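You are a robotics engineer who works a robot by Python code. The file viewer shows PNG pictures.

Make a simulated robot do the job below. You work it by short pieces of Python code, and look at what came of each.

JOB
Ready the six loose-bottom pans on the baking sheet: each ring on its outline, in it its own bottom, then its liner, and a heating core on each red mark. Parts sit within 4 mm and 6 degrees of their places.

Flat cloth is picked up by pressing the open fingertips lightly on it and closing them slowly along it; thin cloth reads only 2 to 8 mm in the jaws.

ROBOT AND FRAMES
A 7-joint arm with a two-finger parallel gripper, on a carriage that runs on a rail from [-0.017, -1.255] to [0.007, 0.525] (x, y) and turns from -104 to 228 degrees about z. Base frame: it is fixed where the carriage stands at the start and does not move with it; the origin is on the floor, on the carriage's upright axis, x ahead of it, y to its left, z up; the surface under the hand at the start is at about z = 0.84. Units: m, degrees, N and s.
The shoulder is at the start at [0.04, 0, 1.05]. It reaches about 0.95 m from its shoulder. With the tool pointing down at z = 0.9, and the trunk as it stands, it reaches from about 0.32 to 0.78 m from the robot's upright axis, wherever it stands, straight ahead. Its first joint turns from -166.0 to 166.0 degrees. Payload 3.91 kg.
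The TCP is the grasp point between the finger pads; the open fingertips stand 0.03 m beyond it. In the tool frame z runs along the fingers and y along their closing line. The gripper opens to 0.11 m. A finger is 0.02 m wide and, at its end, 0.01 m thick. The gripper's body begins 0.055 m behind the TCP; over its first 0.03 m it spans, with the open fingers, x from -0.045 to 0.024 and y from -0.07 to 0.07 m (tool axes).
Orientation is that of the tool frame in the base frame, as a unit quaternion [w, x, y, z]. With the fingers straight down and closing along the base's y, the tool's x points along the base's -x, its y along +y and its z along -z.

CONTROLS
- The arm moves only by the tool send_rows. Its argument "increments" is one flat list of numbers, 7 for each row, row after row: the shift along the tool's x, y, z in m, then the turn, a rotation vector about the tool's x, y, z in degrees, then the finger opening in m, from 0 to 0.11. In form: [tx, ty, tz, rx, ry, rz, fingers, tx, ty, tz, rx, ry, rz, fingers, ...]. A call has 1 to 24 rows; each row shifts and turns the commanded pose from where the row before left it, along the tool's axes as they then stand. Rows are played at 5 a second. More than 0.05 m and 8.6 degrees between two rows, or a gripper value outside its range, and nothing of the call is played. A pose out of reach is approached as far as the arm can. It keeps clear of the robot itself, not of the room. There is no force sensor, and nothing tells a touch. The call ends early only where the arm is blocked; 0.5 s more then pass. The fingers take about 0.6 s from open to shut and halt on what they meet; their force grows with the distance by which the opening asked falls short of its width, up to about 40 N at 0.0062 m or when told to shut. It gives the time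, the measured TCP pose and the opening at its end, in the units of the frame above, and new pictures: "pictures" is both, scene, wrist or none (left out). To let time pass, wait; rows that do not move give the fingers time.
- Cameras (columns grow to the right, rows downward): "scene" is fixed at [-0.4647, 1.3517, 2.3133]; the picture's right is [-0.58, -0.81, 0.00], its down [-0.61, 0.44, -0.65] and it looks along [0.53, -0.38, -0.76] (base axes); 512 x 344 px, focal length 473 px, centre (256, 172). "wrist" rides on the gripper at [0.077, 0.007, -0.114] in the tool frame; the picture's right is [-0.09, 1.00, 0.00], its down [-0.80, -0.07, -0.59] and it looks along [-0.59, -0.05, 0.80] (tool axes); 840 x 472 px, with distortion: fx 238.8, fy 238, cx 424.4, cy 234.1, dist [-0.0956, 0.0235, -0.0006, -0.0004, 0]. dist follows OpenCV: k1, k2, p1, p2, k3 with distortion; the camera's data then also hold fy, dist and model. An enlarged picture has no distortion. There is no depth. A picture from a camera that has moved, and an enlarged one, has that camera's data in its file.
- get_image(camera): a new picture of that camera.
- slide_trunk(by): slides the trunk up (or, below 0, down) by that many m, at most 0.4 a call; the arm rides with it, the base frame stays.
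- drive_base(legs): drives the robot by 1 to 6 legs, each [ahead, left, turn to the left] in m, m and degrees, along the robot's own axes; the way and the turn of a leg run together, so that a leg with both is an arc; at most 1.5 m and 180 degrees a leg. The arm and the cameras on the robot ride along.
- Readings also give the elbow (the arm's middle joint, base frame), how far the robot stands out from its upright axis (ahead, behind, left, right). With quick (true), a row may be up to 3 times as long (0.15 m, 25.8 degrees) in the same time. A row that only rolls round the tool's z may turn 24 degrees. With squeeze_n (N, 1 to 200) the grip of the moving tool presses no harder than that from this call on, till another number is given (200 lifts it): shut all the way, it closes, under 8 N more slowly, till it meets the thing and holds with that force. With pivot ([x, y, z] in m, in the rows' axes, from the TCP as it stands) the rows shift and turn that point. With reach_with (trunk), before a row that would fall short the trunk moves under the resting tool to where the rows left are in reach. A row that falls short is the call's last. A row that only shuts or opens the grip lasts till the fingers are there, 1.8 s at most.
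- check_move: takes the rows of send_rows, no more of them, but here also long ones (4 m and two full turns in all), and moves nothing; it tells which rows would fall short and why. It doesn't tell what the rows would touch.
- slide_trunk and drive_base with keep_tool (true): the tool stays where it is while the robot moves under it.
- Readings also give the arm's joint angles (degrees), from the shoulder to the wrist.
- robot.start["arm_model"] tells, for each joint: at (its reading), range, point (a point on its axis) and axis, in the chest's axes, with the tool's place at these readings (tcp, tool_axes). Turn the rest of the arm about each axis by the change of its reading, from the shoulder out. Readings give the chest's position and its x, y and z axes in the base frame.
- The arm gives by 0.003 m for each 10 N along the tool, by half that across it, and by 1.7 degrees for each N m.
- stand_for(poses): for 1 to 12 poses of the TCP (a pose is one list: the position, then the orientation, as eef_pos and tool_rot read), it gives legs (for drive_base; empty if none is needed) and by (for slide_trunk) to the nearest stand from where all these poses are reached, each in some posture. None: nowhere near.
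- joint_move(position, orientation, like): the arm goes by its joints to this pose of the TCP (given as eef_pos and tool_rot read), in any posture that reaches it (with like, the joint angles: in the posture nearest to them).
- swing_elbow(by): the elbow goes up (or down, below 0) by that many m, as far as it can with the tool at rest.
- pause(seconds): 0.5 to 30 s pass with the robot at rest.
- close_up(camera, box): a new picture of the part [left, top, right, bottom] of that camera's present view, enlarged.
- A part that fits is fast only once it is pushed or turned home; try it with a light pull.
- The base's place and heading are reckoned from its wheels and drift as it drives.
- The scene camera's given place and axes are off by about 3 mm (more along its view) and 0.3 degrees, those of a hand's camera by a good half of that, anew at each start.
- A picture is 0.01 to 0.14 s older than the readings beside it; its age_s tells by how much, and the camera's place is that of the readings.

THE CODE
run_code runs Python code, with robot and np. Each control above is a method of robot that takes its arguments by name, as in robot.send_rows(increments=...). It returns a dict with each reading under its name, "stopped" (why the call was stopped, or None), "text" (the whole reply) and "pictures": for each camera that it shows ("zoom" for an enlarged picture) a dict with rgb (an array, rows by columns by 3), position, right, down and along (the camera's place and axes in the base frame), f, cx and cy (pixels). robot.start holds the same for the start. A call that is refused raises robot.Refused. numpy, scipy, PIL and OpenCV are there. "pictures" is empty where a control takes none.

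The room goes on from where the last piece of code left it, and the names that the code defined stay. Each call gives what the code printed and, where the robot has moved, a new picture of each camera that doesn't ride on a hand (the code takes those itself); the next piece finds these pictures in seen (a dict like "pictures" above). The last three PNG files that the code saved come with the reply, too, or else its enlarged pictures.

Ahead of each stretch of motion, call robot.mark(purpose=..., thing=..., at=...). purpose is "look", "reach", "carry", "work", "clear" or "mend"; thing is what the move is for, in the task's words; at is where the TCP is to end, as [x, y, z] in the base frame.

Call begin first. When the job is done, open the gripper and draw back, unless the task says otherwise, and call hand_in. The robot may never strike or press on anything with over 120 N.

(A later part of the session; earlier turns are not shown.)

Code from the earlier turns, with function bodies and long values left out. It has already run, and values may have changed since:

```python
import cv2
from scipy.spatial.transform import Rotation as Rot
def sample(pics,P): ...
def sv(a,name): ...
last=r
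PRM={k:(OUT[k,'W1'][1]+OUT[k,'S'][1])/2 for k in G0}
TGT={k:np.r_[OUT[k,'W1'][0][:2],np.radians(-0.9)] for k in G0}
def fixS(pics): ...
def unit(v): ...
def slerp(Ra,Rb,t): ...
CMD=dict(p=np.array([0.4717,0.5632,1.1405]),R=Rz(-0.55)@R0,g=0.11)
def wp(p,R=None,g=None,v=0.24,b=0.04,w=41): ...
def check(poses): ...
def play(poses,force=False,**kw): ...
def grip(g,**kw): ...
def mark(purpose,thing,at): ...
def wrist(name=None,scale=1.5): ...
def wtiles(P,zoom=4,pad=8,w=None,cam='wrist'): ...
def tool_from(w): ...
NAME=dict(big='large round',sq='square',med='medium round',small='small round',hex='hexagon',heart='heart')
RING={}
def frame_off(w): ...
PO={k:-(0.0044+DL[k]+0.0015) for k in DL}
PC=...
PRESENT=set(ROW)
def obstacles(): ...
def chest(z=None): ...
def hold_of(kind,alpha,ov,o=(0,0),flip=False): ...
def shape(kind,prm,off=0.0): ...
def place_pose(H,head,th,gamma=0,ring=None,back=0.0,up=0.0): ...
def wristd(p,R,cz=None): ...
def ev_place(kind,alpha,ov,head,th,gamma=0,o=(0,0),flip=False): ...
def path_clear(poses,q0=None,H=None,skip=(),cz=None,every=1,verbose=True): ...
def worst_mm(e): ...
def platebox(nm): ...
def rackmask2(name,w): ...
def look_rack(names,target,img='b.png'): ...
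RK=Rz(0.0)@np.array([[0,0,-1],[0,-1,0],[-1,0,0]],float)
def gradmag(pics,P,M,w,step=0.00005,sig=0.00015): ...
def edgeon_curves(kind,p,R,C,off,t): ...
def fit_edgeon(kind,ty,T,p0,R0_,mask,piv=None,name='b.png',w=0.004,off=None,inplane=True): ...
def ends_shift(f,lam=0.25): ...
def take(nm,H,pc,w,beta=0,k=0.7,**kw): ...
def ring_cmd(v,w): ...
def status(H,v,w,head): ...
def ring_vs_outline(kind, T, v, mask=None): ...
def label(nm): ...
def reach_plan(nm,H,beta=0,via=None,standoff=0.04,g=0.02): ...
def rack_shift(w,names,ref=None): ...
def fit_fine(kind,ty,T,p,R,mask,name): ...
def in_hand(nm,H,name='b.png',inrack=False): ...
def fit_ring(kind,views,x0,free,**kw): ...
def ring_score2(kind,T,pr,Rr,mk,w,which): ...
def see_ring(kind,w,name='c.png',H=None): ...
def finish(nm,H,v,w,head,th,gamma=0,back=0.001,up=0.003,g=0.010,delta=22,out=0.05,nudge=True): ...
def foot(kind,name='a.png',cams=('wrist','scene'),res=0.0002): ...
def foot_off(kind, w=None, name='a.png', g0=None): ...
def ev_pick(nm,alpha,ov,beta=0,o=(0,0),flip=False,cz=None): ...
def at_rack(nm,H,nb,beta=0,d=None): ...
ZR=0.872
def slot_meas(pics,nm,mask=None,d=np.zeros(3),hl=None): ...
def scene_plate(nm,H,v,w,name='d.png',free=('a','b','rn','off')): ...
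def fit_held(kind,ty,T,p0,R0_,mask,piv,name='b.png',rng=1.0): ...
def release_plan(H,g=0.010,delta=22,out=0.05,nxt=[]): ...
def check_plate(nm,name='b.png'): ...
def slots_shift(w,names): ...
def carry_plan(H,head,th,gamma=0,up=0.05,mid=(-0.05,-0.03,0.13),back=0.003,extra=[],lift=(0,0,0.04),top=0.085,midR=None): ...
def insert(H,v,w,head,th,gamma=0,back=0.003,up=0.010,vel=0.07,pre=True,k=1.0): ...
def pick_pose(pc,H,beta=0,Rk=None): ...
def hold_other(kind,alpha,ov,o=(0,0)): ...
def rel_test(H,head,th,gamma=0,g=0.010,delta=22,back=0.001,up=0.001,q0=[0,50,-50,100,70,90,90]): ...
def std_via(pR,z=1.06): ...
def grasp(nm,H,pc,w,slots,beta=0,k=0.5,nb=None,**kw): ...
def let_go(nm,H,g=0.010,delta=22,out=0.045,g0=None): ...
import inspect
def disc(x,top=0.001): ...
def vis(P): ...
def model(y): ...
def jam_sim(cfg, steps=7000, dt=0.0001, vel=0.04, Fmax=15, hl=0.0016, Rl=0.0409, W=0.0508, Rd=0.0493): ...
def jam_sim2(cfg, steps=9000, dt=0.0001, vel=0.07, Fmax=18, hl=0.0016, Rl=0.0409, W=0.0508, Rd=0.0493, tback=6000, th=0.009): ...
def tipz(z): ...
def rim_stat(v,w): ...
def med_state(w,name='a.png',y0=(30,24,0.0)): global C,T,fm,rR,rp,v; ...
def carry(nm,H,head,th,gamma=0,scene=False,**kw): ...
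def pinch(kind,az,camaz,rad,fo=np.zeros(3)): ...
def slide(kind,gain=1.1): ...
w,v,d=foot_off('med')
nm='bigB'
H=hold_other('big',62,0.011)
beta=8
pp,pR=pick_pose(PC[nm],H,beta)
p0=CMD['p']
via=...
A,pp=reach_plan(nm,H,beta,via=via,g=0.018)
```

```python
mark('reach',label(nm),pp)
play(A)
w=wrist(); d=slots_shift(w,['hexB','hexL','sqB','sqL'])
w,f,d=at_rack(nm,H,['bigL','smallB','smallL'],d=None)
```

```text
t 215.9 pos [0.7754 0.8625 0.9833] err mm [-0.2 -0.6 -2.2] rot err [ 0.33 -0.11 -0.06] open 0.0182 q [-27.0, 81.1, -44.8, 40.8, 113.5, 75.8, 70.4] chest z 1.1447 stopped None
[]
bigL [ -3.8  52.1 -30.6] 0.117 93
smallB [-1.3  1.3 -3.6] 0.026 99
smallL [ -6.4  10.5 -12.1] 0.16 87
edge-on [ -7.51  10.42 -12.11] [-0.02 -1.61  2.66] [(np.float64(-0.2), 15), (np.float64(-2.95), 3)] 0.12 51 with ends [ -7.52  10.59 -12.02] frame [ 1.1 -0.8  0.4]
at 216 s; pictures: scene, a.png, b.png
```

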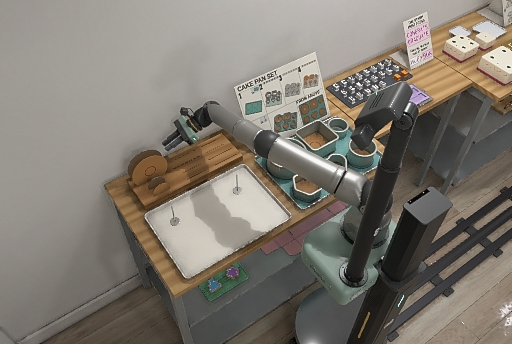

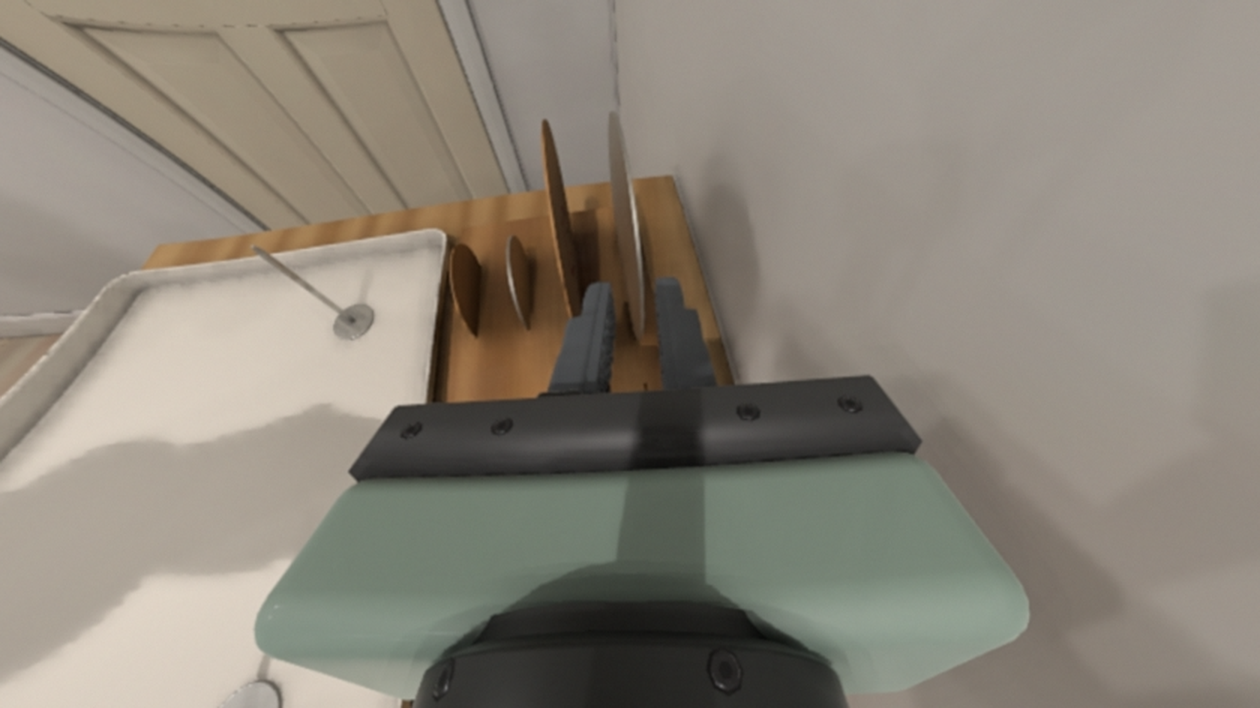

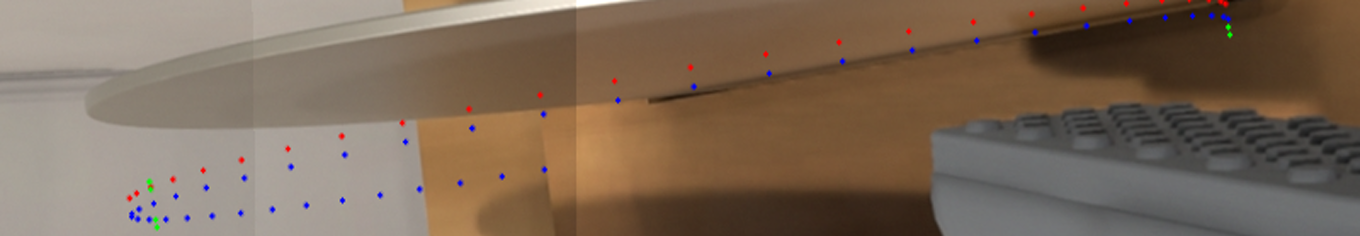

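```python
w,f,d=at_rack(nm,H,[],d=np.array([0.0005,0,-0.001]))
def show_rack(names,d,cam,name,zoom=5):
    T=wtiles(np.vstack([platebox(n) for n in names]),zoom,w=w if cam=='wrist' else None,cam=cam)
    if cam=='scene': T=fixS(T)
    c=np.mean([PC[n] for n in names],axis=0); C=np.array(T[0]['position']); z=unit(c-C); x=unit(np.cross(z,[0,0,1.])); y=np.cross(z,x)
    u=np.arange(-0.11,0.11,0.00025); G=c+u[None,:,None]*x+u[:,None,None]*y; im=np.ascontiguousarray(sample(T,G)).astype(np.uint8)
    for n in names:
        P=shape(n[:-1],PRM[n[:-1]],PO[n[:-1]])[0][::2]; P=np.c_[P,np.zeros(len(P))]@RK.T+PC[n]+d; P=P[P[:,2]>ZR]
        Q=C+(P-C)*(((c-C)@z)/((P-C)@z))[:,None]-c
        for a,b in zip(Q@x,Q@y): cv2.circle(im,(int(round((a+0.11)/0.00025)),int(round((b+0.11)/0.00025))),1,(0,255,0),-1)
    return im
names=['bigB','bigL','smallB','smallL']
sv(np.hstack([show_rack(names,np.array([0.0005,0,-0.001]),'wrist',None),show_rack(names,np.array([0.0005,0,-0.001]),'scene',None,6)]),'c.png')
```

```text
edge-on [ 0.64  0.   -2.17] [0.   0.82 0.02] [(np.float64(0.35), 33), (np.float64(0.3), 36)] 0.028 176 with ends [ 0.64 -0.59 -1.61] frame [ 1.1 -0.8  0.4]
at 216 s; pictures: a.png, b.png, c.png
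```

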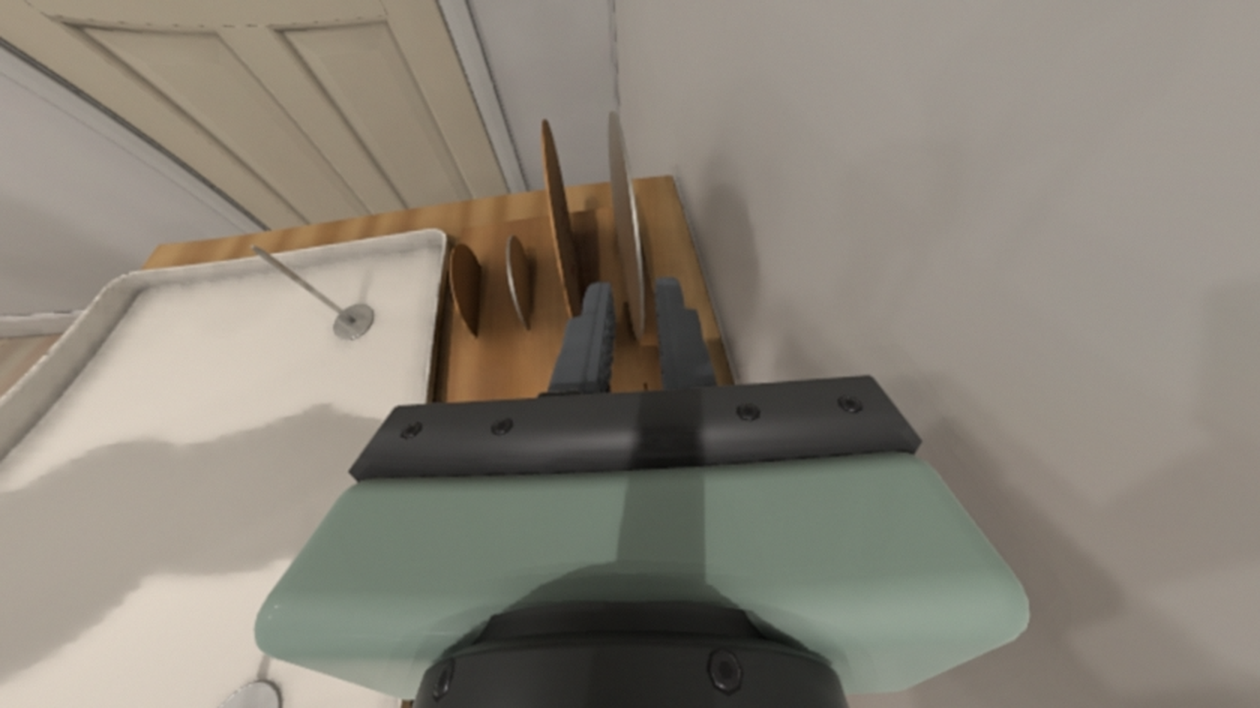

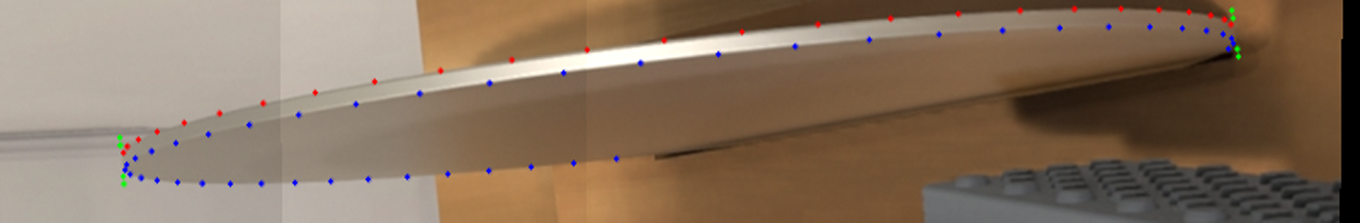

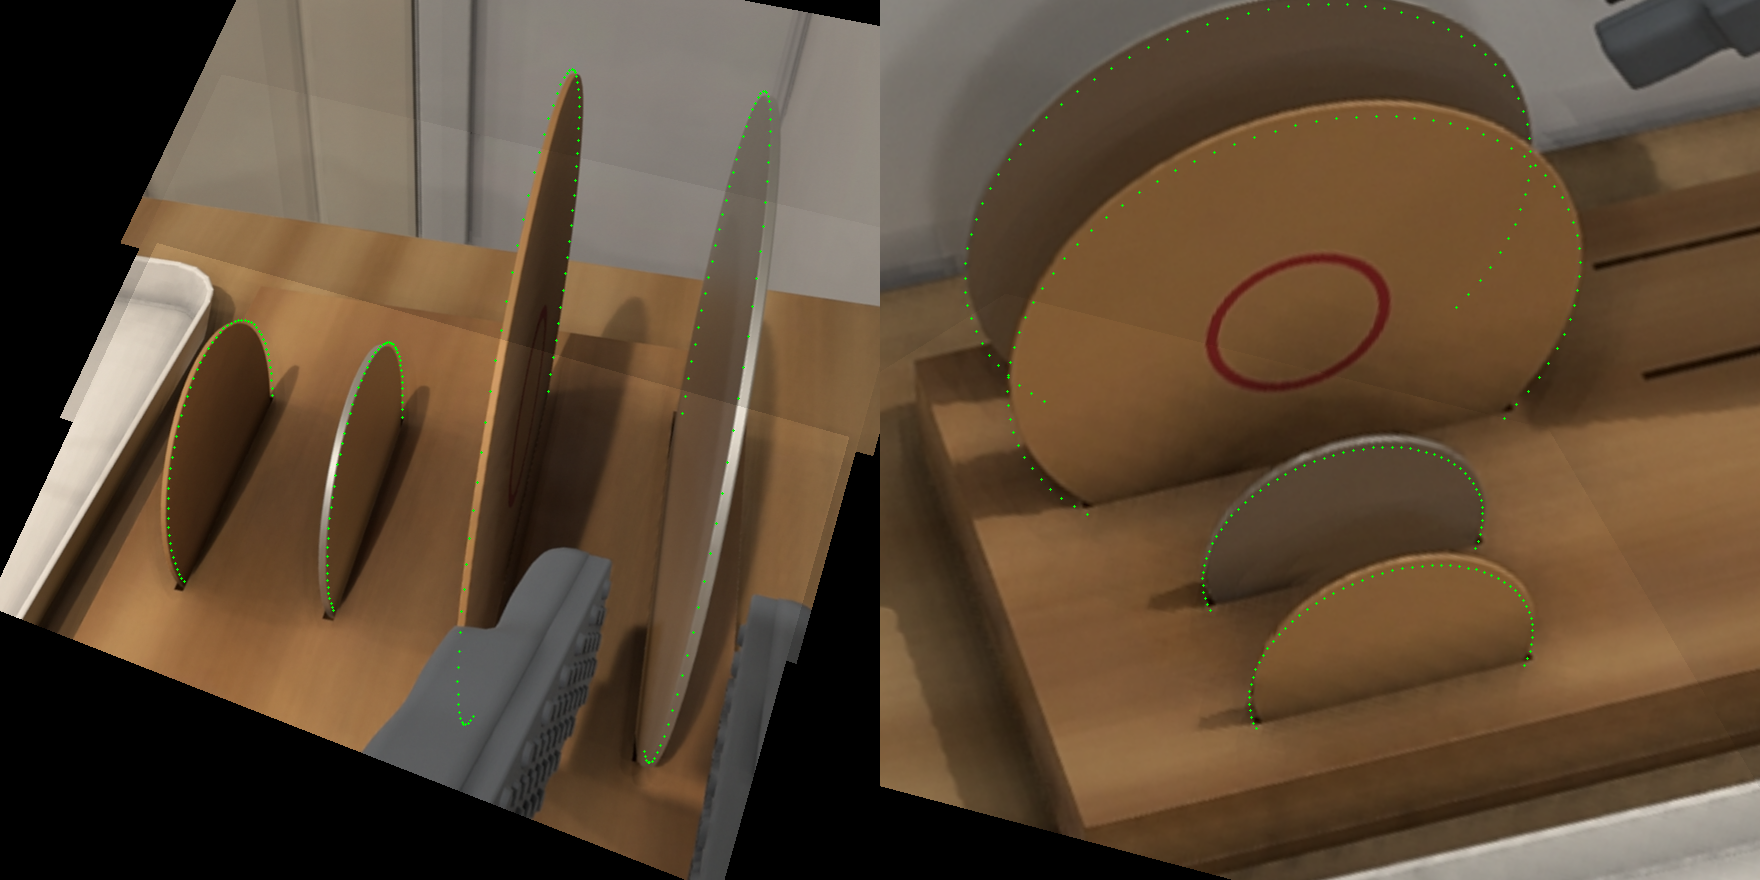

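```python
pc=PC[nm]+[0.0011,-0.0005,-0.0014]
pp,pR=take(nm,H,pc,w,beta,k=0.5)
w2=wrist('a.png'); p,R=tool_from(w2); w=w2
print('frame',(frame_off(w2)[0]*1000).round(1))
piv=p+R[:,2]*(0.03-H['ov']/2); D=Rot.from_rotvec(R[:,0]*np.radians(beta)*np.sign(np.cross(R[:,0],R[:,2])[0])).as_matrix()
sh=R.T@(piv+D@(pc-piv)-p)-H['p']; print('in tool',(sh*1000).round(1))
H1=dict(H); H1['p']=H['p']+sh*[1,0,1]; H1['ov']=H['ov']-sh[2]
sv(np.hstack([show_rack(names,np.array([0.0005,0,-0.001]),'wrist',None),show_rack(names,np.array([0.0005,0,-0.001]),'scene',None,6)]),'c.png')
```

```text
t 217.1 pos [0.7811 0.8978 0.9643] err mm [-1.7  0.6 -1.4] rot err [ 0.21 -0.08  0.05] open 0.0182 q [-25.2, 86.7, -43.7, 28.7, 112.6, 70.6, 75.9] chest z 1.1447 stopped None
t 218.2 pos [0.7809 0.8977 0.9648] err mm [-1.9  0.5 -0.9] rot err [0.47 0.46 0.86] open 0.0017 q [-24.1, 87.9, -43.9, 25.3, 112.0, 71.0, 77.8] chest z 1.1447 stopped None
frame [ 2.8 -0.3  1.7]
in tool [ 0.9  3.8 -0.7]
at 218 s; pictures: scene, a.png, c.png
```

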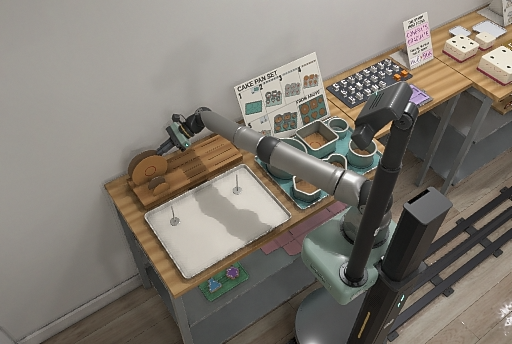

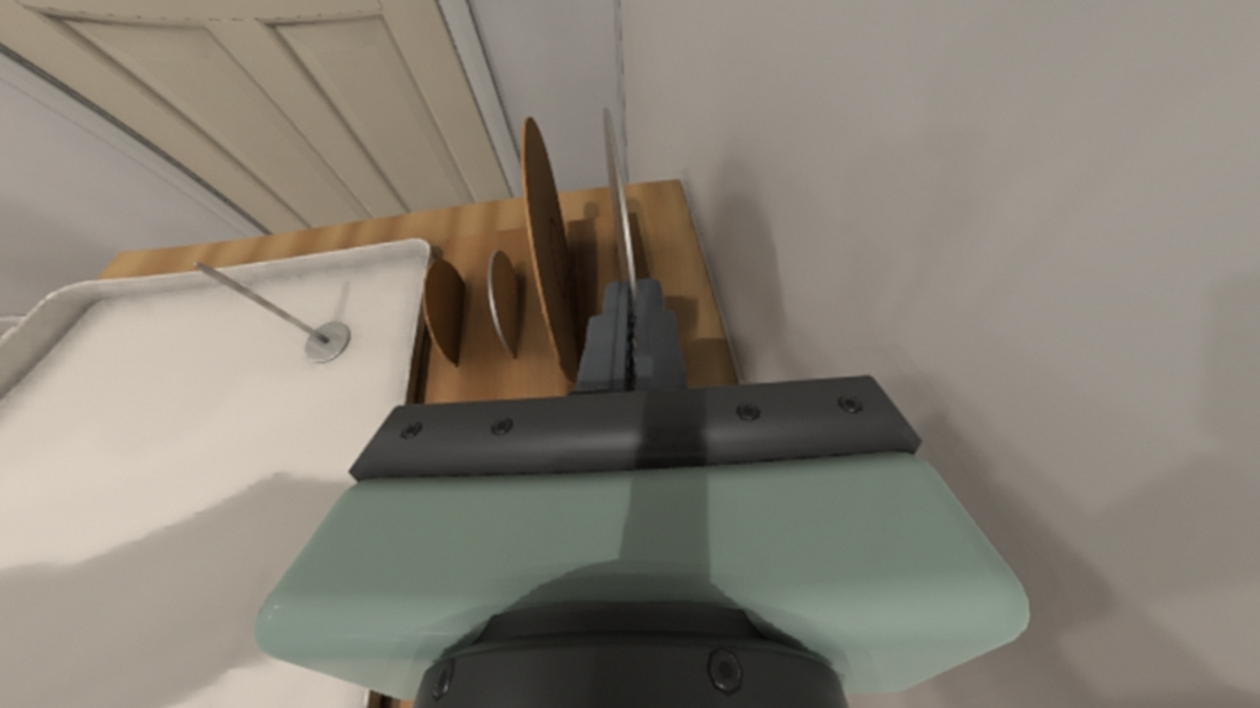

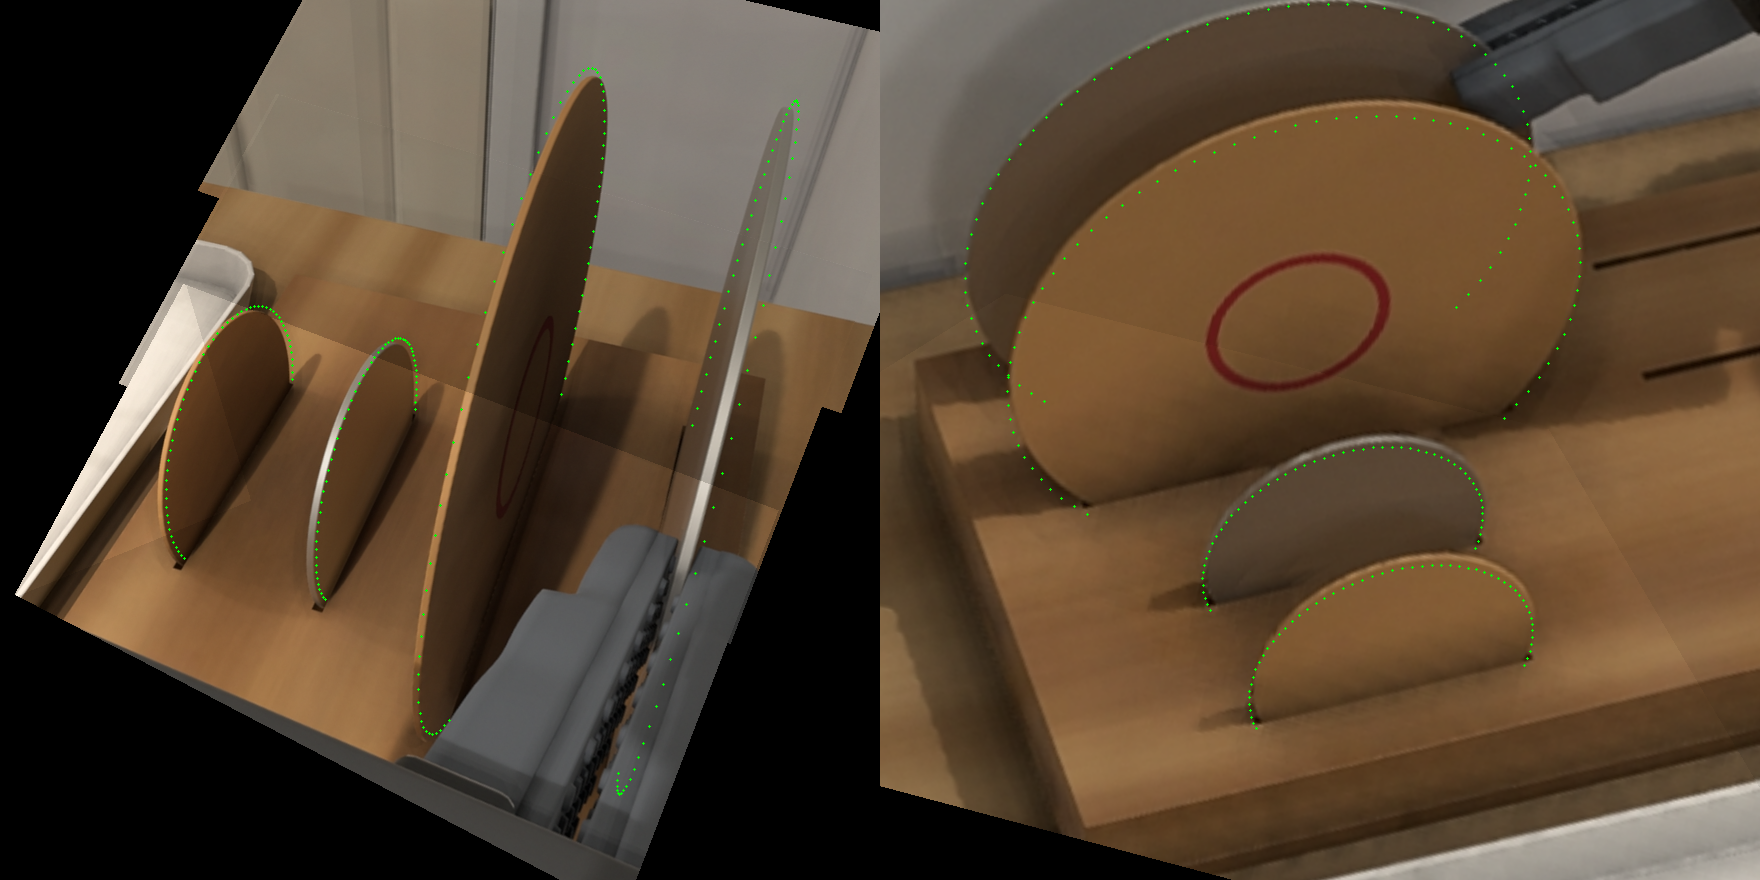

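```python
PRESENT.discard(nm)
head,th=90,32.5
tp,tR=place_pose(H1,head,th)
kw=dict(up=0.082,back=0.003,lift=(-0.001,0,0.042),mid=(-0.025,-0.05,0.20),top=0.045,extra=[wp([0.60,0.66,1.16],slerp(CMD['R'],tR,0.4),b=0.08)])
C_=carry_plan(H1,head,th,0,**kw)
Q=path_clear(C_,H=H1); print(check(C_)); print([round(float(wristd(p,R)),3) for p,R,_ in C_[:9]])
```

```text
rows 22 ik err 0.0 q end [ -6.  62. -56.  95.  77. 113. -73.] q min [-35.  48. -61.  28.  76.  71. -73.] max [ -6.  86. -44.  99. 112. 115.  78.] max step 13.0
   [((0.7, 1), ('plate', 'rack')), ((13.1, 21), ('plate', 'ring big')), ((31.0, 0), ('tip-', 'bigL')), ((31.3, 0), ('fin-', 'bigL')), ((39.4, 5), ('plate', 'bigL')), ((41.0, 0), ('tip+', 'bigL')), ((41.6, 0), ('body', 'wall'))]
every row is in reach
[0.737, 0.735, 0.734, 0.732, 0.726, 0.717, 0.71, 0.695, 0.664]
at 218 s; pictures: scene
```

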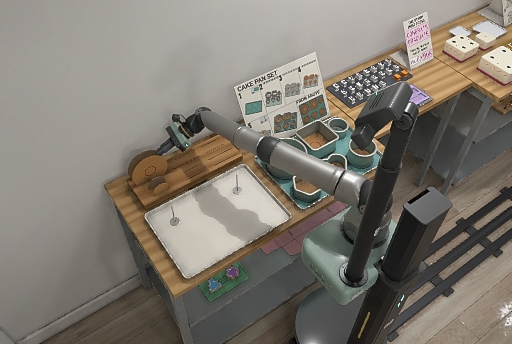

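```python
kw.update(up=0.095,top=0.035)
w,v,HH,q=carry(nm,H1,head,th,0,scene=True,**kw)
```

```text
rows 22 ik err 0.0 q end [ -6.  61. -57.  95.  76. 114. -72.] q min [-36.  48. -62.  28.  76.  71. -72.] max [ -6.  86. -44.  99. 112. 115.  78.] max step 13.0
   [((1.1, 1), ('plate', 'rack')), ((23.6, 21), ('plate', 'ring big')), ((31.0, 0), ('tip-', 'bigL')), ((31.2, 0), ('fin-', 'bigL')), ((39.6, 5), ('plate', 'bigL')), ((41.0, 0), ('tip+', 'bigL')), ((41.6, 0), ('body', 'wall'))]
t 223.7 pos [0.5205 0.4086 1.0307] err mm [-1.6 -0.9 -0.3] rot err [ 0.14 -0.02 -0.02] open 0.0011 q [6.4, 50.2, -35.7, 95.3, 64.4, 99.3, -67.0] chest z 1.1442 stopped None
in hand: tilt [-0.39 -0.   -0.2 ] shift [-1.24  0.83 -0.01] [(-1.3, 206), None] 0.052 129
ring [-0.2  0.7 -1.5] 0.0 0.054 381 frame [-0.1  0.3  1.6] [(6046, [-0.2, 0.7, -1.5]), (6046, [-0.2, 0.7, -1.5]), (6046, [-0.2, 0.7, -1.5]), (6046, [-0.2, 0.7, -1.5])]
scene: ring shift [-1.2  2.8  0. ] 0.25 214 plate tool x 0.1 z 0.2 spin -0.54 size -0.13 0.12 152
at 224 s; pictures: scene, b.png, c.png, a.png
```

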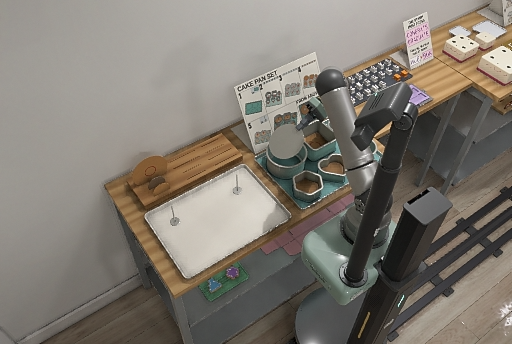

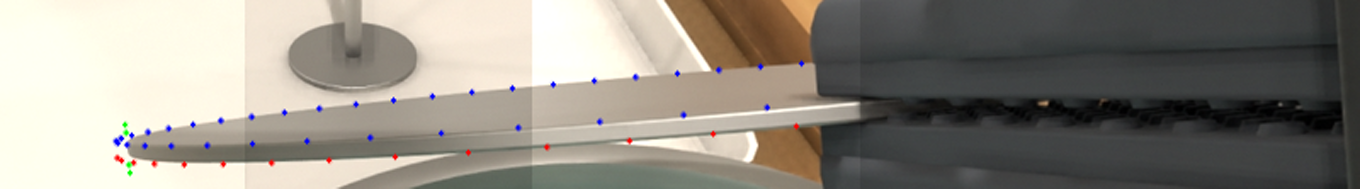

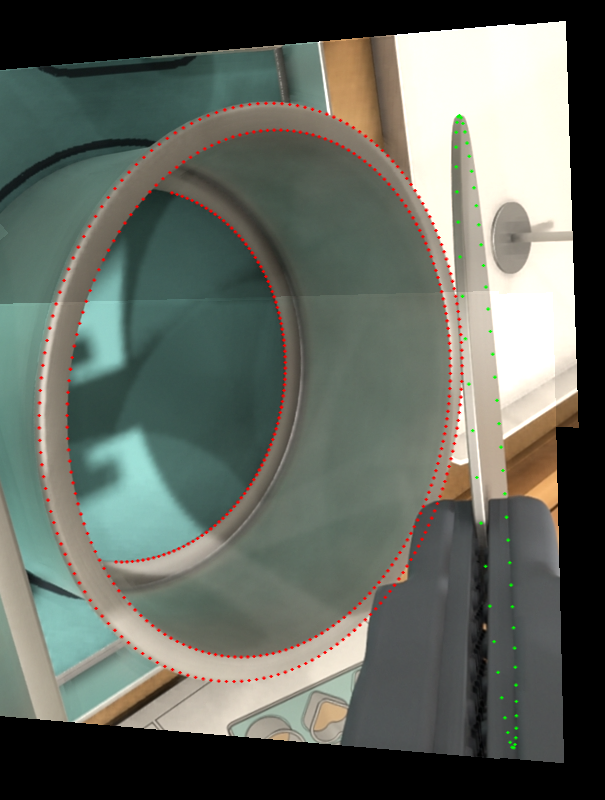

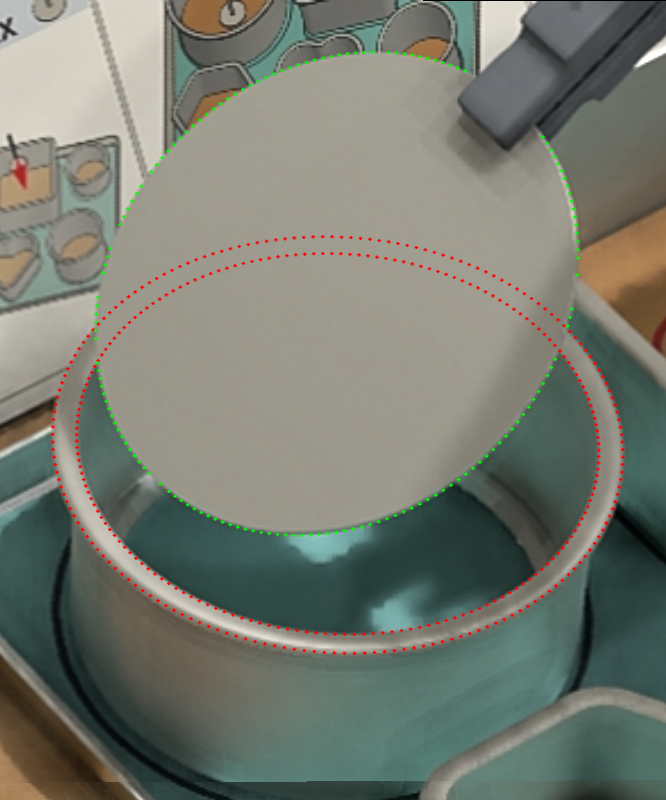

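```python
th=32
w,v=insert(HH,v,w,head,th,0,back=0.003,up=0.008,vel=0.08,k=0.9)
```

```text
move [ -1.6   0.2 -88.3]
t 225.4 pos [0.5208 0.4113 0.9408] err mm [ 0.3  1.6 -1.9] rot err [ 0.03 -0.19  0.08] open 0.0011 q [7.9, 59.8, -33.1, 93.9, 68.1, 95.2, -73.2] chest z 1.1422 stopped None
ring [ 0.8 -0.2 -0.2] 0.0 0.086 262 frame [-0.6 -0.3  1.7] [(3732, [0.8, -0.2, -0.2]), (3732, [0.8, -0.2, -0.2]), (3732, [0.8, -0.2, -0.2]), (3732, [0.8, -0.2, -0.2])]
ring in command frame [ 0.2 -0.5  1.4]
low edge: height 8.2, on lip by 2.2 | wall gap 0.2 | lateral 0.4 | finger-rim 8.3 | tilt 32.0
at 225 s; pictures: scene, c.png
```

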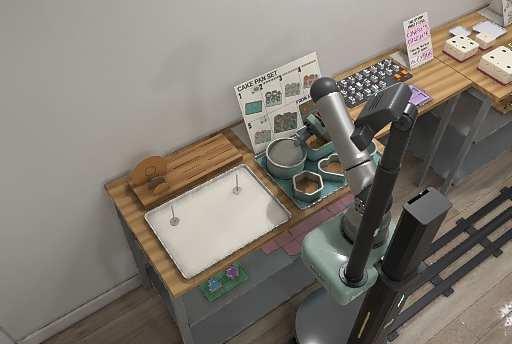

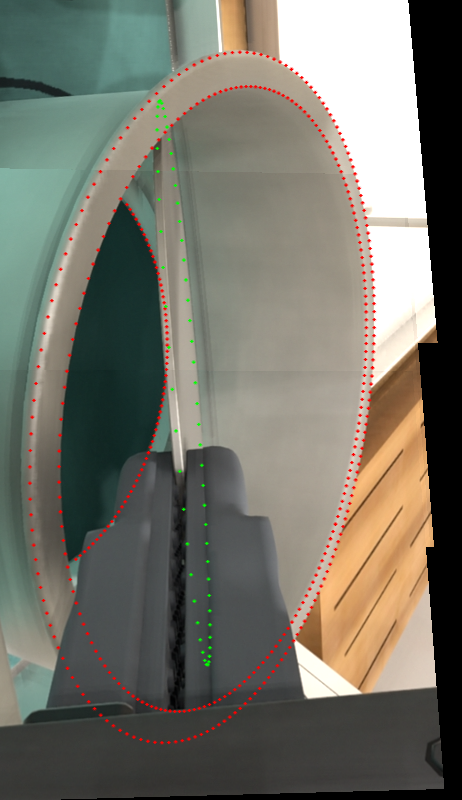

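```python
w,v=insert(HH,v,w,head,th,0,back=0.0003,up=0.0008,vel=0.03,pre=False,k=1.0)
```

```text
move [ 0.6  1.3 -5.9]
t 226.1 pos [0.5209 0.4127 0.9364] err mm [-0.2  1.7 -0.4] rot err [ 0.13 -0.03  0.04] open 0.0011 q [8.0, 60.3, -32.8, 93.9, 68.3, 94.8, -73.4] chest z 1.1422 stopped None
ring [ 1.1  0.8 -0.1] 0.0 0.112 247 frame [-0.7 -1.4  1. ] [(3358, [1.1, 0.8, -0.1]), (3358, [1.1, 0.8, -0.1]), (3358, [1.1, 0.8, -0.1]), (3358, [1.1, 0.8, -0.1])]
ring in command frame [ 0.4 -0.6  0.9]
low edge: height 3.1, on lip by 3.7 | wall gap 0.0 | lateral 0.1 | finger-rim 3.5 | tilt 31.9
at 226 s; pictures: scene, c.png
```

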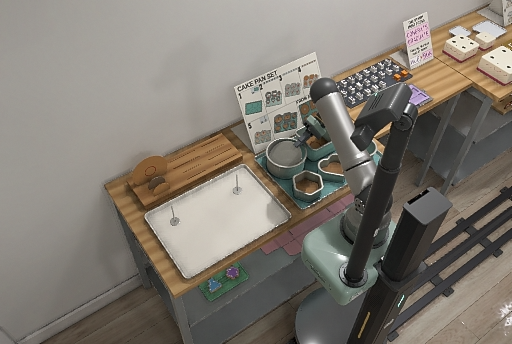

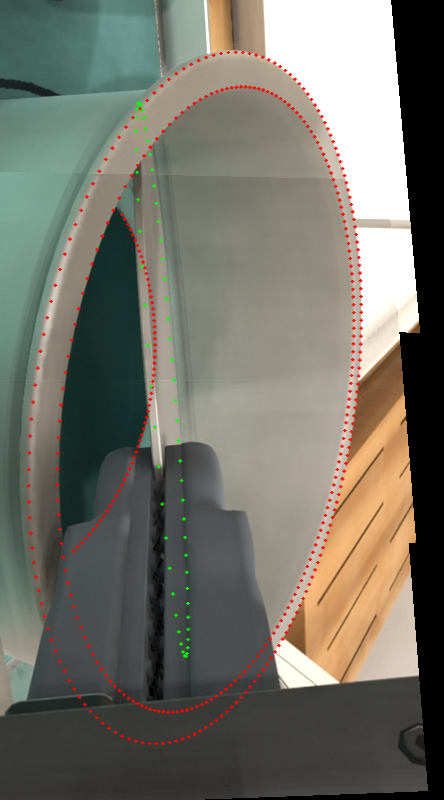

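```python
r=let_go('bigB',HH,0.0105,25,g0=0.005)
```

```text
rows 7 ik err 0.0 q end [ -5.  50. -45. 100.  61.  79. -67.] q min [ -6.  50. -45.  94.  61.  76. -73.] max [  7.  60. -33. 102.  68.  94. -67.] max step 5.0
   [((2.8, 0), ('fin-', 'ring big')), ((4.4, 2), ('tip-', 'ring big')), ((9.6, 0), ('fin-', 'ring sq')), ((16.7, 0), ('tip-', 'ring sq')), ((19.8, 0), ('tip+', 'ring big')), ((20.5, 0), ('fin+', 'ring big')), ((42.3, 5), ('tip+', 'ring sq'))]
t 228.2 pos [0.5206 0.3951 0.9781] err mm [-0.4  1.  -0.8] rot err [ 0.49 -0.17 -0.06] open 0.0101 q [-4.6, 50.1, -44.4, 100.4, 61.2, 79.0, -67.5] chest z 1.1425 stopped None
ring [ 0.4  1.6 -0.6] 0.0 0.052 280 frame [ 0.2 -0.2  0.8] [(4689, [0.4, 1.6, -0.6]), (4689, [0.4, 1.6, -0.6]), (4689, [0.4, 1.6, -0.6]), (3218, [1.3, 3.1, -1.6])]
vs outline None turn 0.0
scene ring vs TGT [ 1.4 -1.2] 0.23 319
at 228 s; pictures: scene, b.png
```

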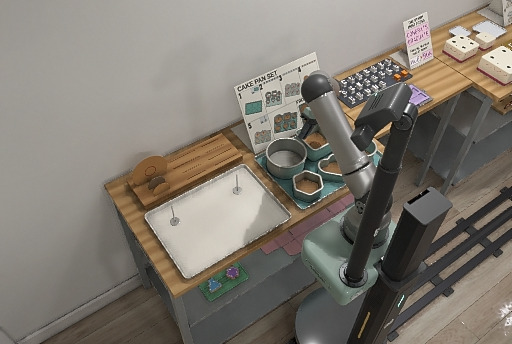

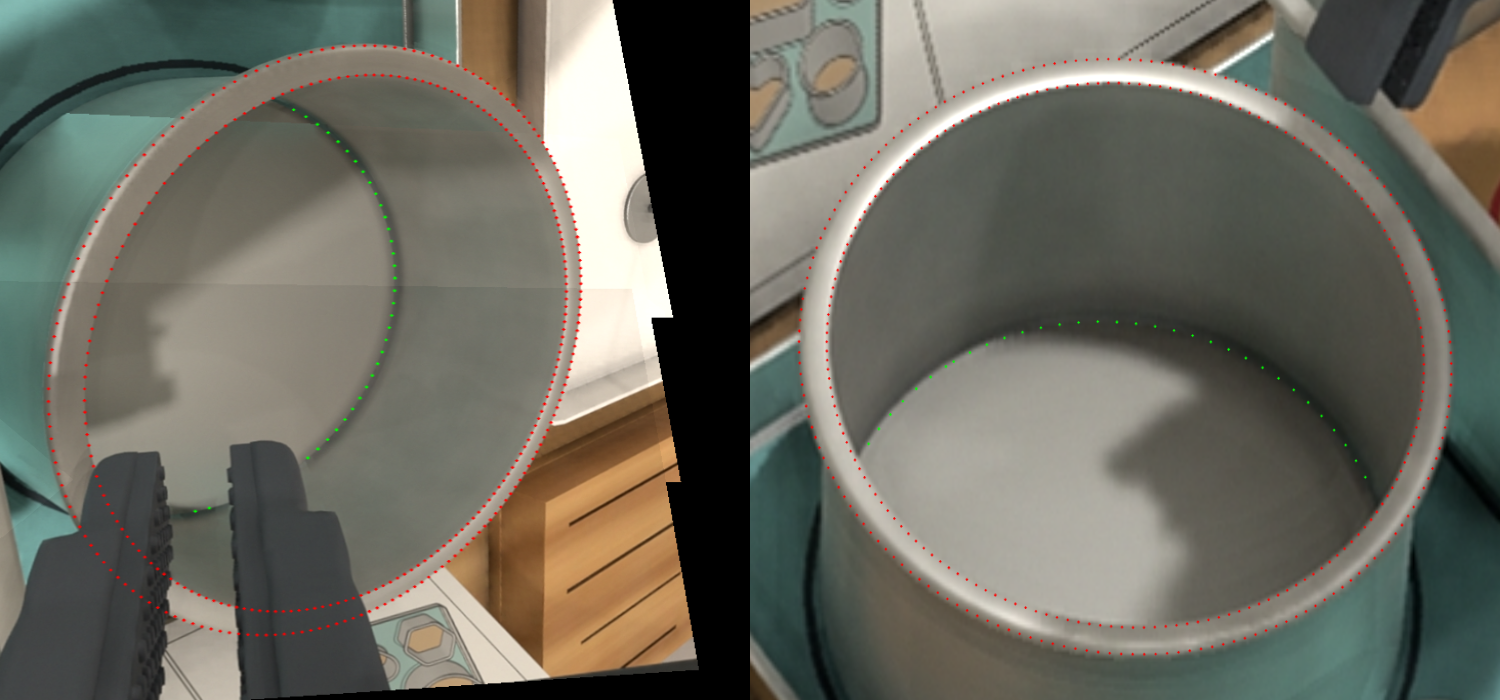

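```python
w,v,d=foot_off('big'); RING['big'][:2]=TGT['big'][:2]+d
O=obstacles()
for a in (45,50,55,60): ev_pick('bigL',a,0.012,0)
nm='bigL'; H=hold_other('big',55,0.012); beta=0
pp,pR=pick_pose(PC[nm],H,beta); p0=CMD['p']
via=[wp(p0+[0.02,0.06,0.07],slerp(CMD['R'],pR,0.15),g=0.018,b=0.05),wp([0.62,0.66,1.07],slerp(CMD['R'],pR,0.7),b=0.08)]
A,pp=reach_plan(nm,H,beta,via=via,g=0.018)
Q=path_clear(A); print(check(A+[(pp+[0.003,0,0.001],pR,0.018)]))
```

```text
ring [ 0.4  1.5 -0.6] 0.0 0.047 281 frame [ 0.2 -0.2  0.8] [(4697, [0.4, 1.5, -0.6]), (4697, [0.4, 1.5, -0.6]), (4697, [0.4, 1.5, -0.6]), (3235, [1.3, 3.2, -1.7])]
sheet [-0.13  2.33 -3.43] 0.03 med 0.1 [('big', 9), ('sq', 44), ('small', 12), ('hex', 13), ('heart', 21)]
big vs sheet [ 1.43 -2.05] z 2.9 vs own outline None
bigL a 45 b 0 tcp [0.744 0.915 0.989] wrist [0.744 0.77  1.134] d 0.7387 lifted 0.7392 hover 0.7311 [-24.  79. -23.  25.  69.  71.  91.] 0.0 [(58.2, 'tip-', 'smallB'), (71.6, 'body', 'wall'), (74.2, 'tip+', 'smallB')]
bigL a 50 b 0 tcp [0.744 0.91  0.983] wrist [0.744 0.753 1.114] d 0.7336 lifted 0.7331 hover 0.7254 [-23.  78. -19.  31.  73.  70.  84.] 0.0 [(56.4, 'tip-', 'smallB'), (71.6, 'body', 'wall'), (72.8, 'tip+', 'smallB')]
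bigL a 55 b 0 tcp [0.744 0.905 0.976] wrist [0.744 0.737 1.094] d 0.73 lifted 0.7285 hover 0.7213 [-22.  78. -16.  34.  76.  69.  79.] 0.0 [(54.4, 'tip-', 'smallB'), (71.2, 'tip+', 'smallB'), (71.6, 'body', 'wall')]
bigL a 60 b 0 tcp [0.744 0.9   0.969] wrist [0.744 0.723 1.072] d 0.728 lifted 0.7254 hover 0.719 [-20.  79. -13.  35.  79.  69.  74.] 0.0 [(52.3, 'tip-', 'smallB'), (69.7, 'tip+', 'smallB'), (71.6, 'body', 'wall')]
rows 16 ik err 0.0 q end [-26.  75. -34.  41.  92.  77.  75.] q min [-28.  45. -47.  41.  60.  77. -65.] max [ -6.  75. -34. 100.  92.  90.  75.] max step 12.0
   [((29.4, 15), ('tip+', 'bigL')), ((29.4, 15), ('tip-', 'bigL')), ((30.2, 0), ('tip-', 'ring big')), ((32.3, 0), ('tip-', 'ring sq')), ((48.8, 0), ('tip+', 'ring big')), ((52.9, 0), ('fin-', 'ring sq')), ((56.6, 0), ('fin-', 'ring big'))]
every row is in reach
at 228 s; pictures: scene, b.png
```

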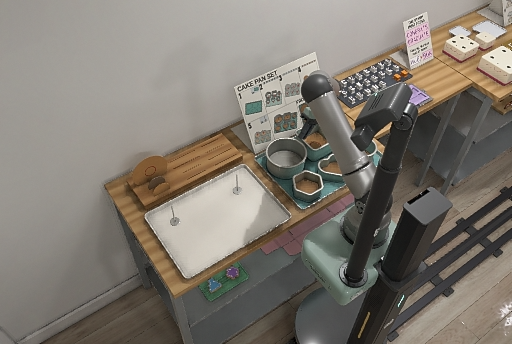

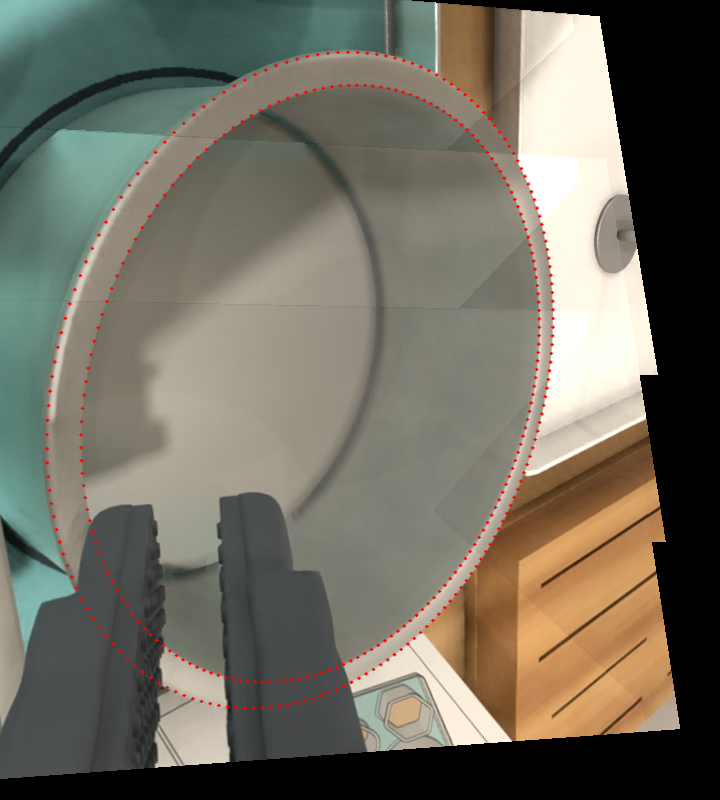

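```python
RING['big'][:2]=TGT['big'][:2]+[0.0013,0.0]
mark('reach',label(nm),pp)
play(A)
w,f,d=at_rack(nm,H,[],d=np.array([0.0008,0,-0.001]))
names=['bigL','smallB','smallL']
sv(np.hstack([show_rack(names,np.array([0.0008,0,-0.001]),'wrist',None),show_rack(names,np.array([0.0008,0,-0.001]),'scene',None,6)]),'c.png')
```

```text
t 231.9 pos [0.7441 0.8744 1.0014] err mm [-0.3  2.4  2.2] rot err [ 0.45 -0.07  0.14] open 0.0181 q [-25.3, 74.9, -32.0, 41.3, 90.8, 76.3, 74.6] chest z 1.1444 stopped None
edge-on [-0.02 -0.   -1.  ] [0.   0.73 0.04] [(np.float64(0.9), 21), (np.float64(-1.3), 93)] 0.042 174 with ends [-0.03 -0.58 -2.07] frame [ 1.8 -2.8 -1.7]
at 232 s; pictures: scene, a.png, b.png, c.png
```

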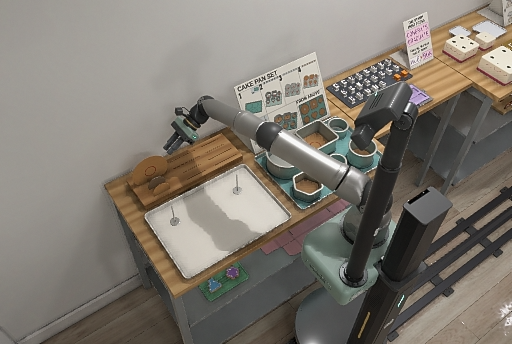

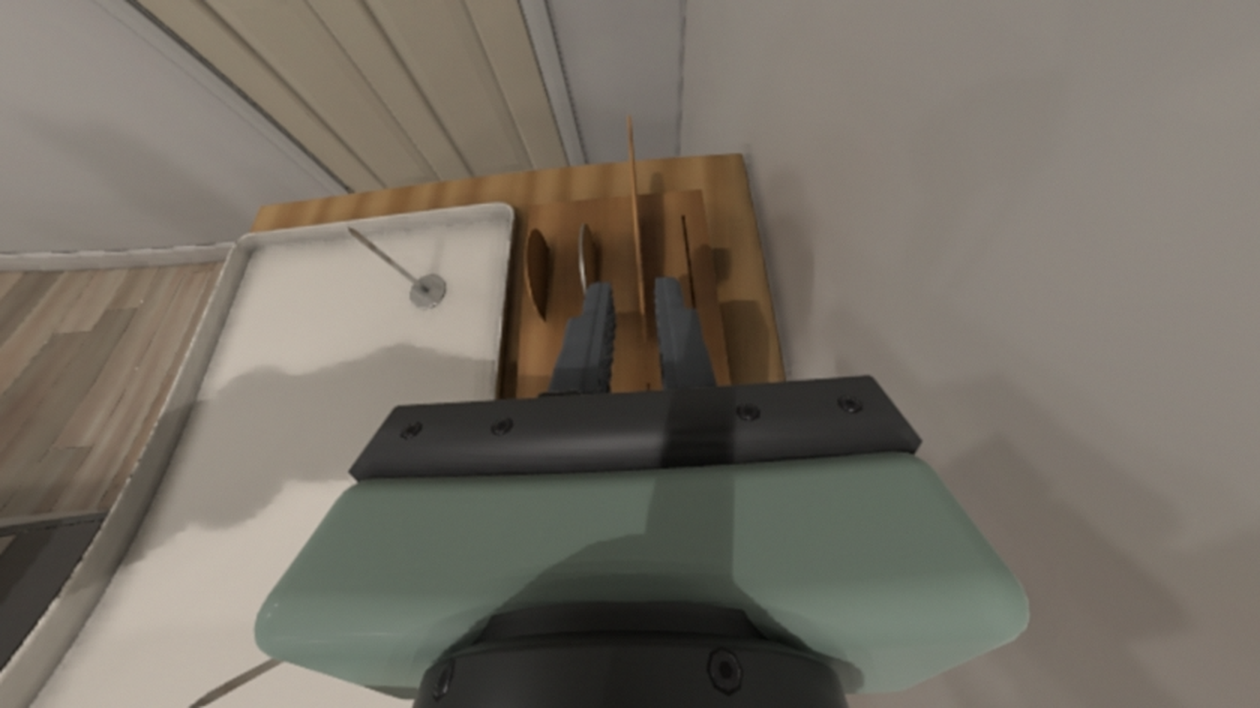

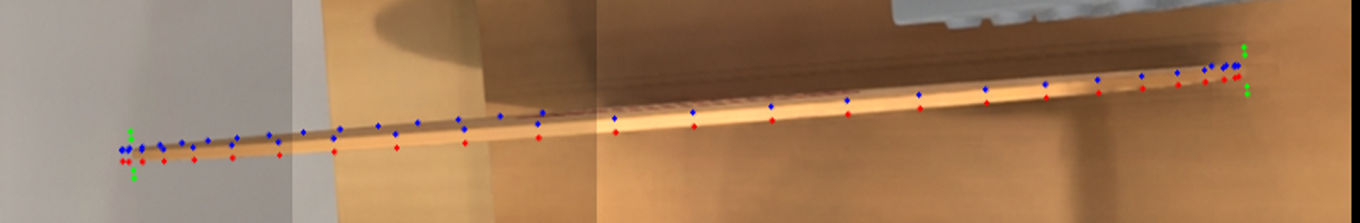

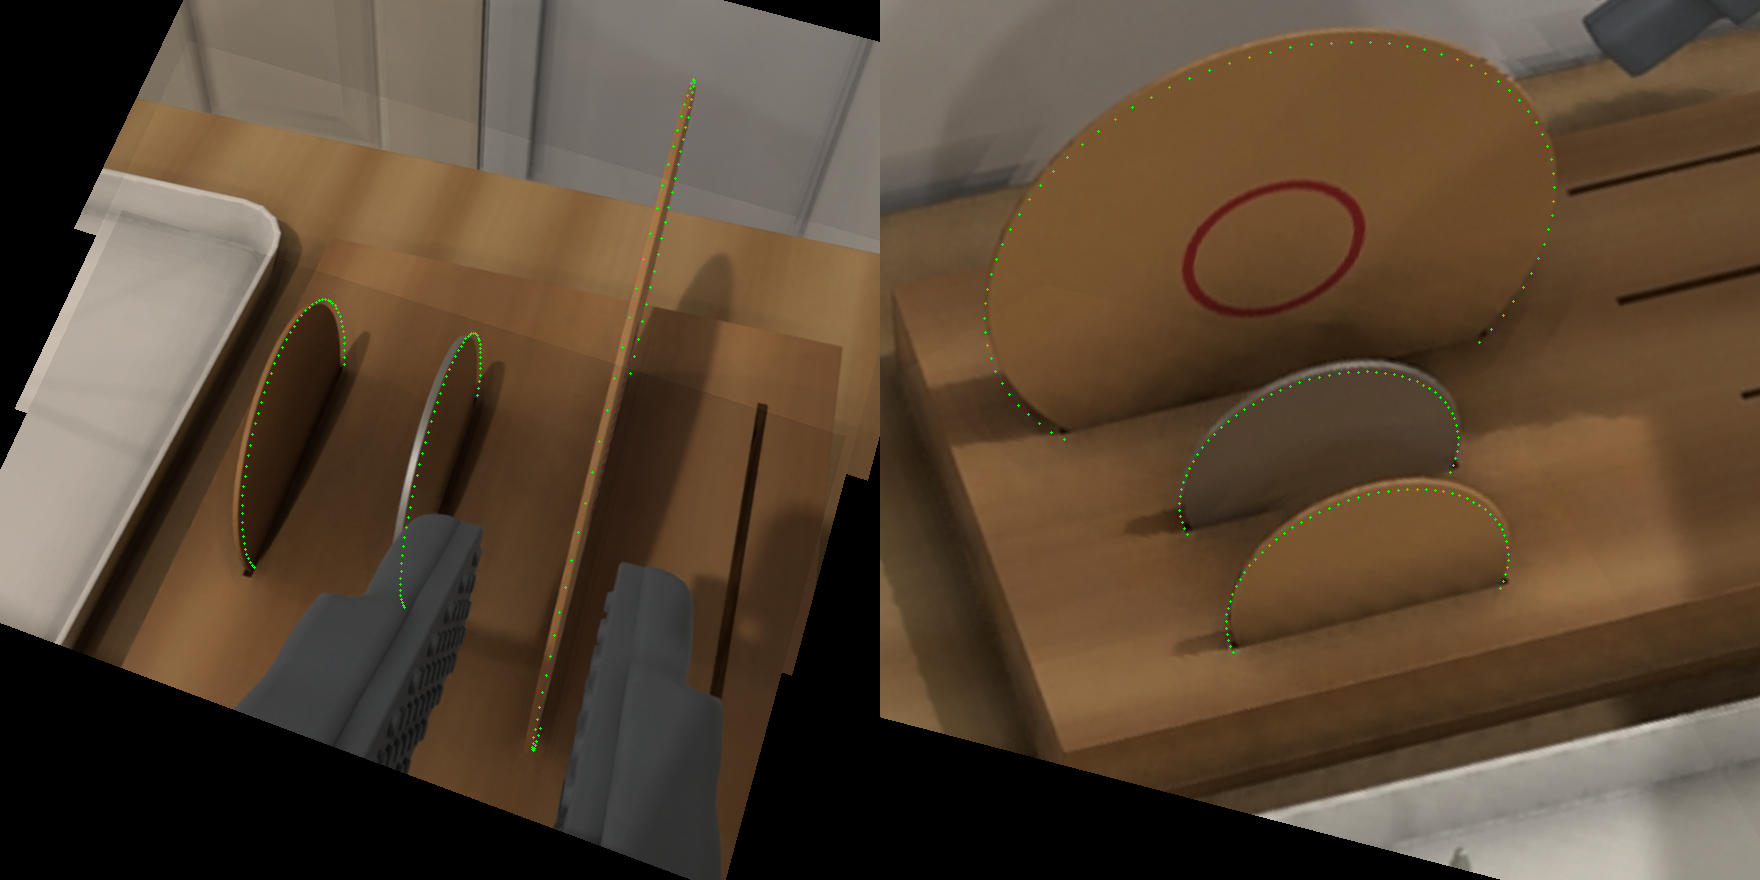

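```python
def grasp2(nm,H,pc,w,beta=0,k=0.5):
    take(nm,H,pc,w,beta,k=k); assert -0.002<last['opening']<0.003
    w2=wrist(); p,R=tool_from(w2); print('frame',(frame_off(w2)[0]*1000).round(1))
    piv=p+R[:,2]*(0.03-H['ov']/2); D=Rot.from_rotvec(R[:,0]*np.radians(beta)*np.sign(np.cross(R[:,0],R[:,2])[0])).as_matrix()
    sh=R.T@(piv+D@(pc-piv)-p)-H['p']; print('in tool',(sh*1000).round(1))
    H1=dict(H); H1['p']=H['p']+sh*[1,0,1]; H1['ov']=H['ov']-sh[2]; return H1,w2
H1,w=grasp2(nm,H,PC[nm]+[0.0005,-0.0005,-0.0015],w,0,0.5)
PRESENT.discard(nm)
head,th=90,32
tp,tR=place_pose(H1,head,th)
kw=dict(up=0.088,back=0.003,lift=(0,0,0.042),mid=(-0.03,-0.06,0.15),top=0.035,extra=[wp([0.59,0.66,1.14],slerp(CMD['R'],tR,0.4),b=0.08)])
C_=carry_plan(H1,head,th,0,**kw)
Q=path_clear(C_,H=H1); print(check(C_))
```

```text
t 233.1 pos [0.7428 0.906  0.9756] err mm [-3.   3.2  1.7] rot err [ 0.45 -0.14 -0.07] open 0.0181 q [-25.9, 79.3, -30.7, 35.5, 90.8, 73.2, 77.0] chest z 1.1444 stopped None
t 233.6 pos [0.7433 0.9059 0.9756] err mm [-2.5  3.1  1.7] rot err [ 0.38 -0.22 -0.11] open 0.0003 q [-26.0, 79.1, -30.7, 35.8, 90.9, 73.0, 76.8] chest z 1.1444 stopped None
frame [ 2.3 -2.3 -1.1]
in tool [-1.3  0.8 -0.7]
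rows 21 ik err 0.0 q end [  5.  52. -38.  95.  66. 101. -69.] q min [-29.  39. -41.  33.  66.  74. -69.] max [  5.  80. -31. 100.  90. 102.  80.] max step 13.0
   [((4.5, 1), ('plate', 'rack')), ((17.6, 20), ('plate', 'ring big')), ((35.9, 4), ('plate', 'smallB')), ((64.2, 0), ('tip-', 'smallB')), ((69.6, 0), ('tip+', 'smallB')), ((70.2, 0), ('body', 'wall')), ((70.3, 20), ('plate', 'ring hex'))]
every row is in reach
at 234 s; pictures: scene
```

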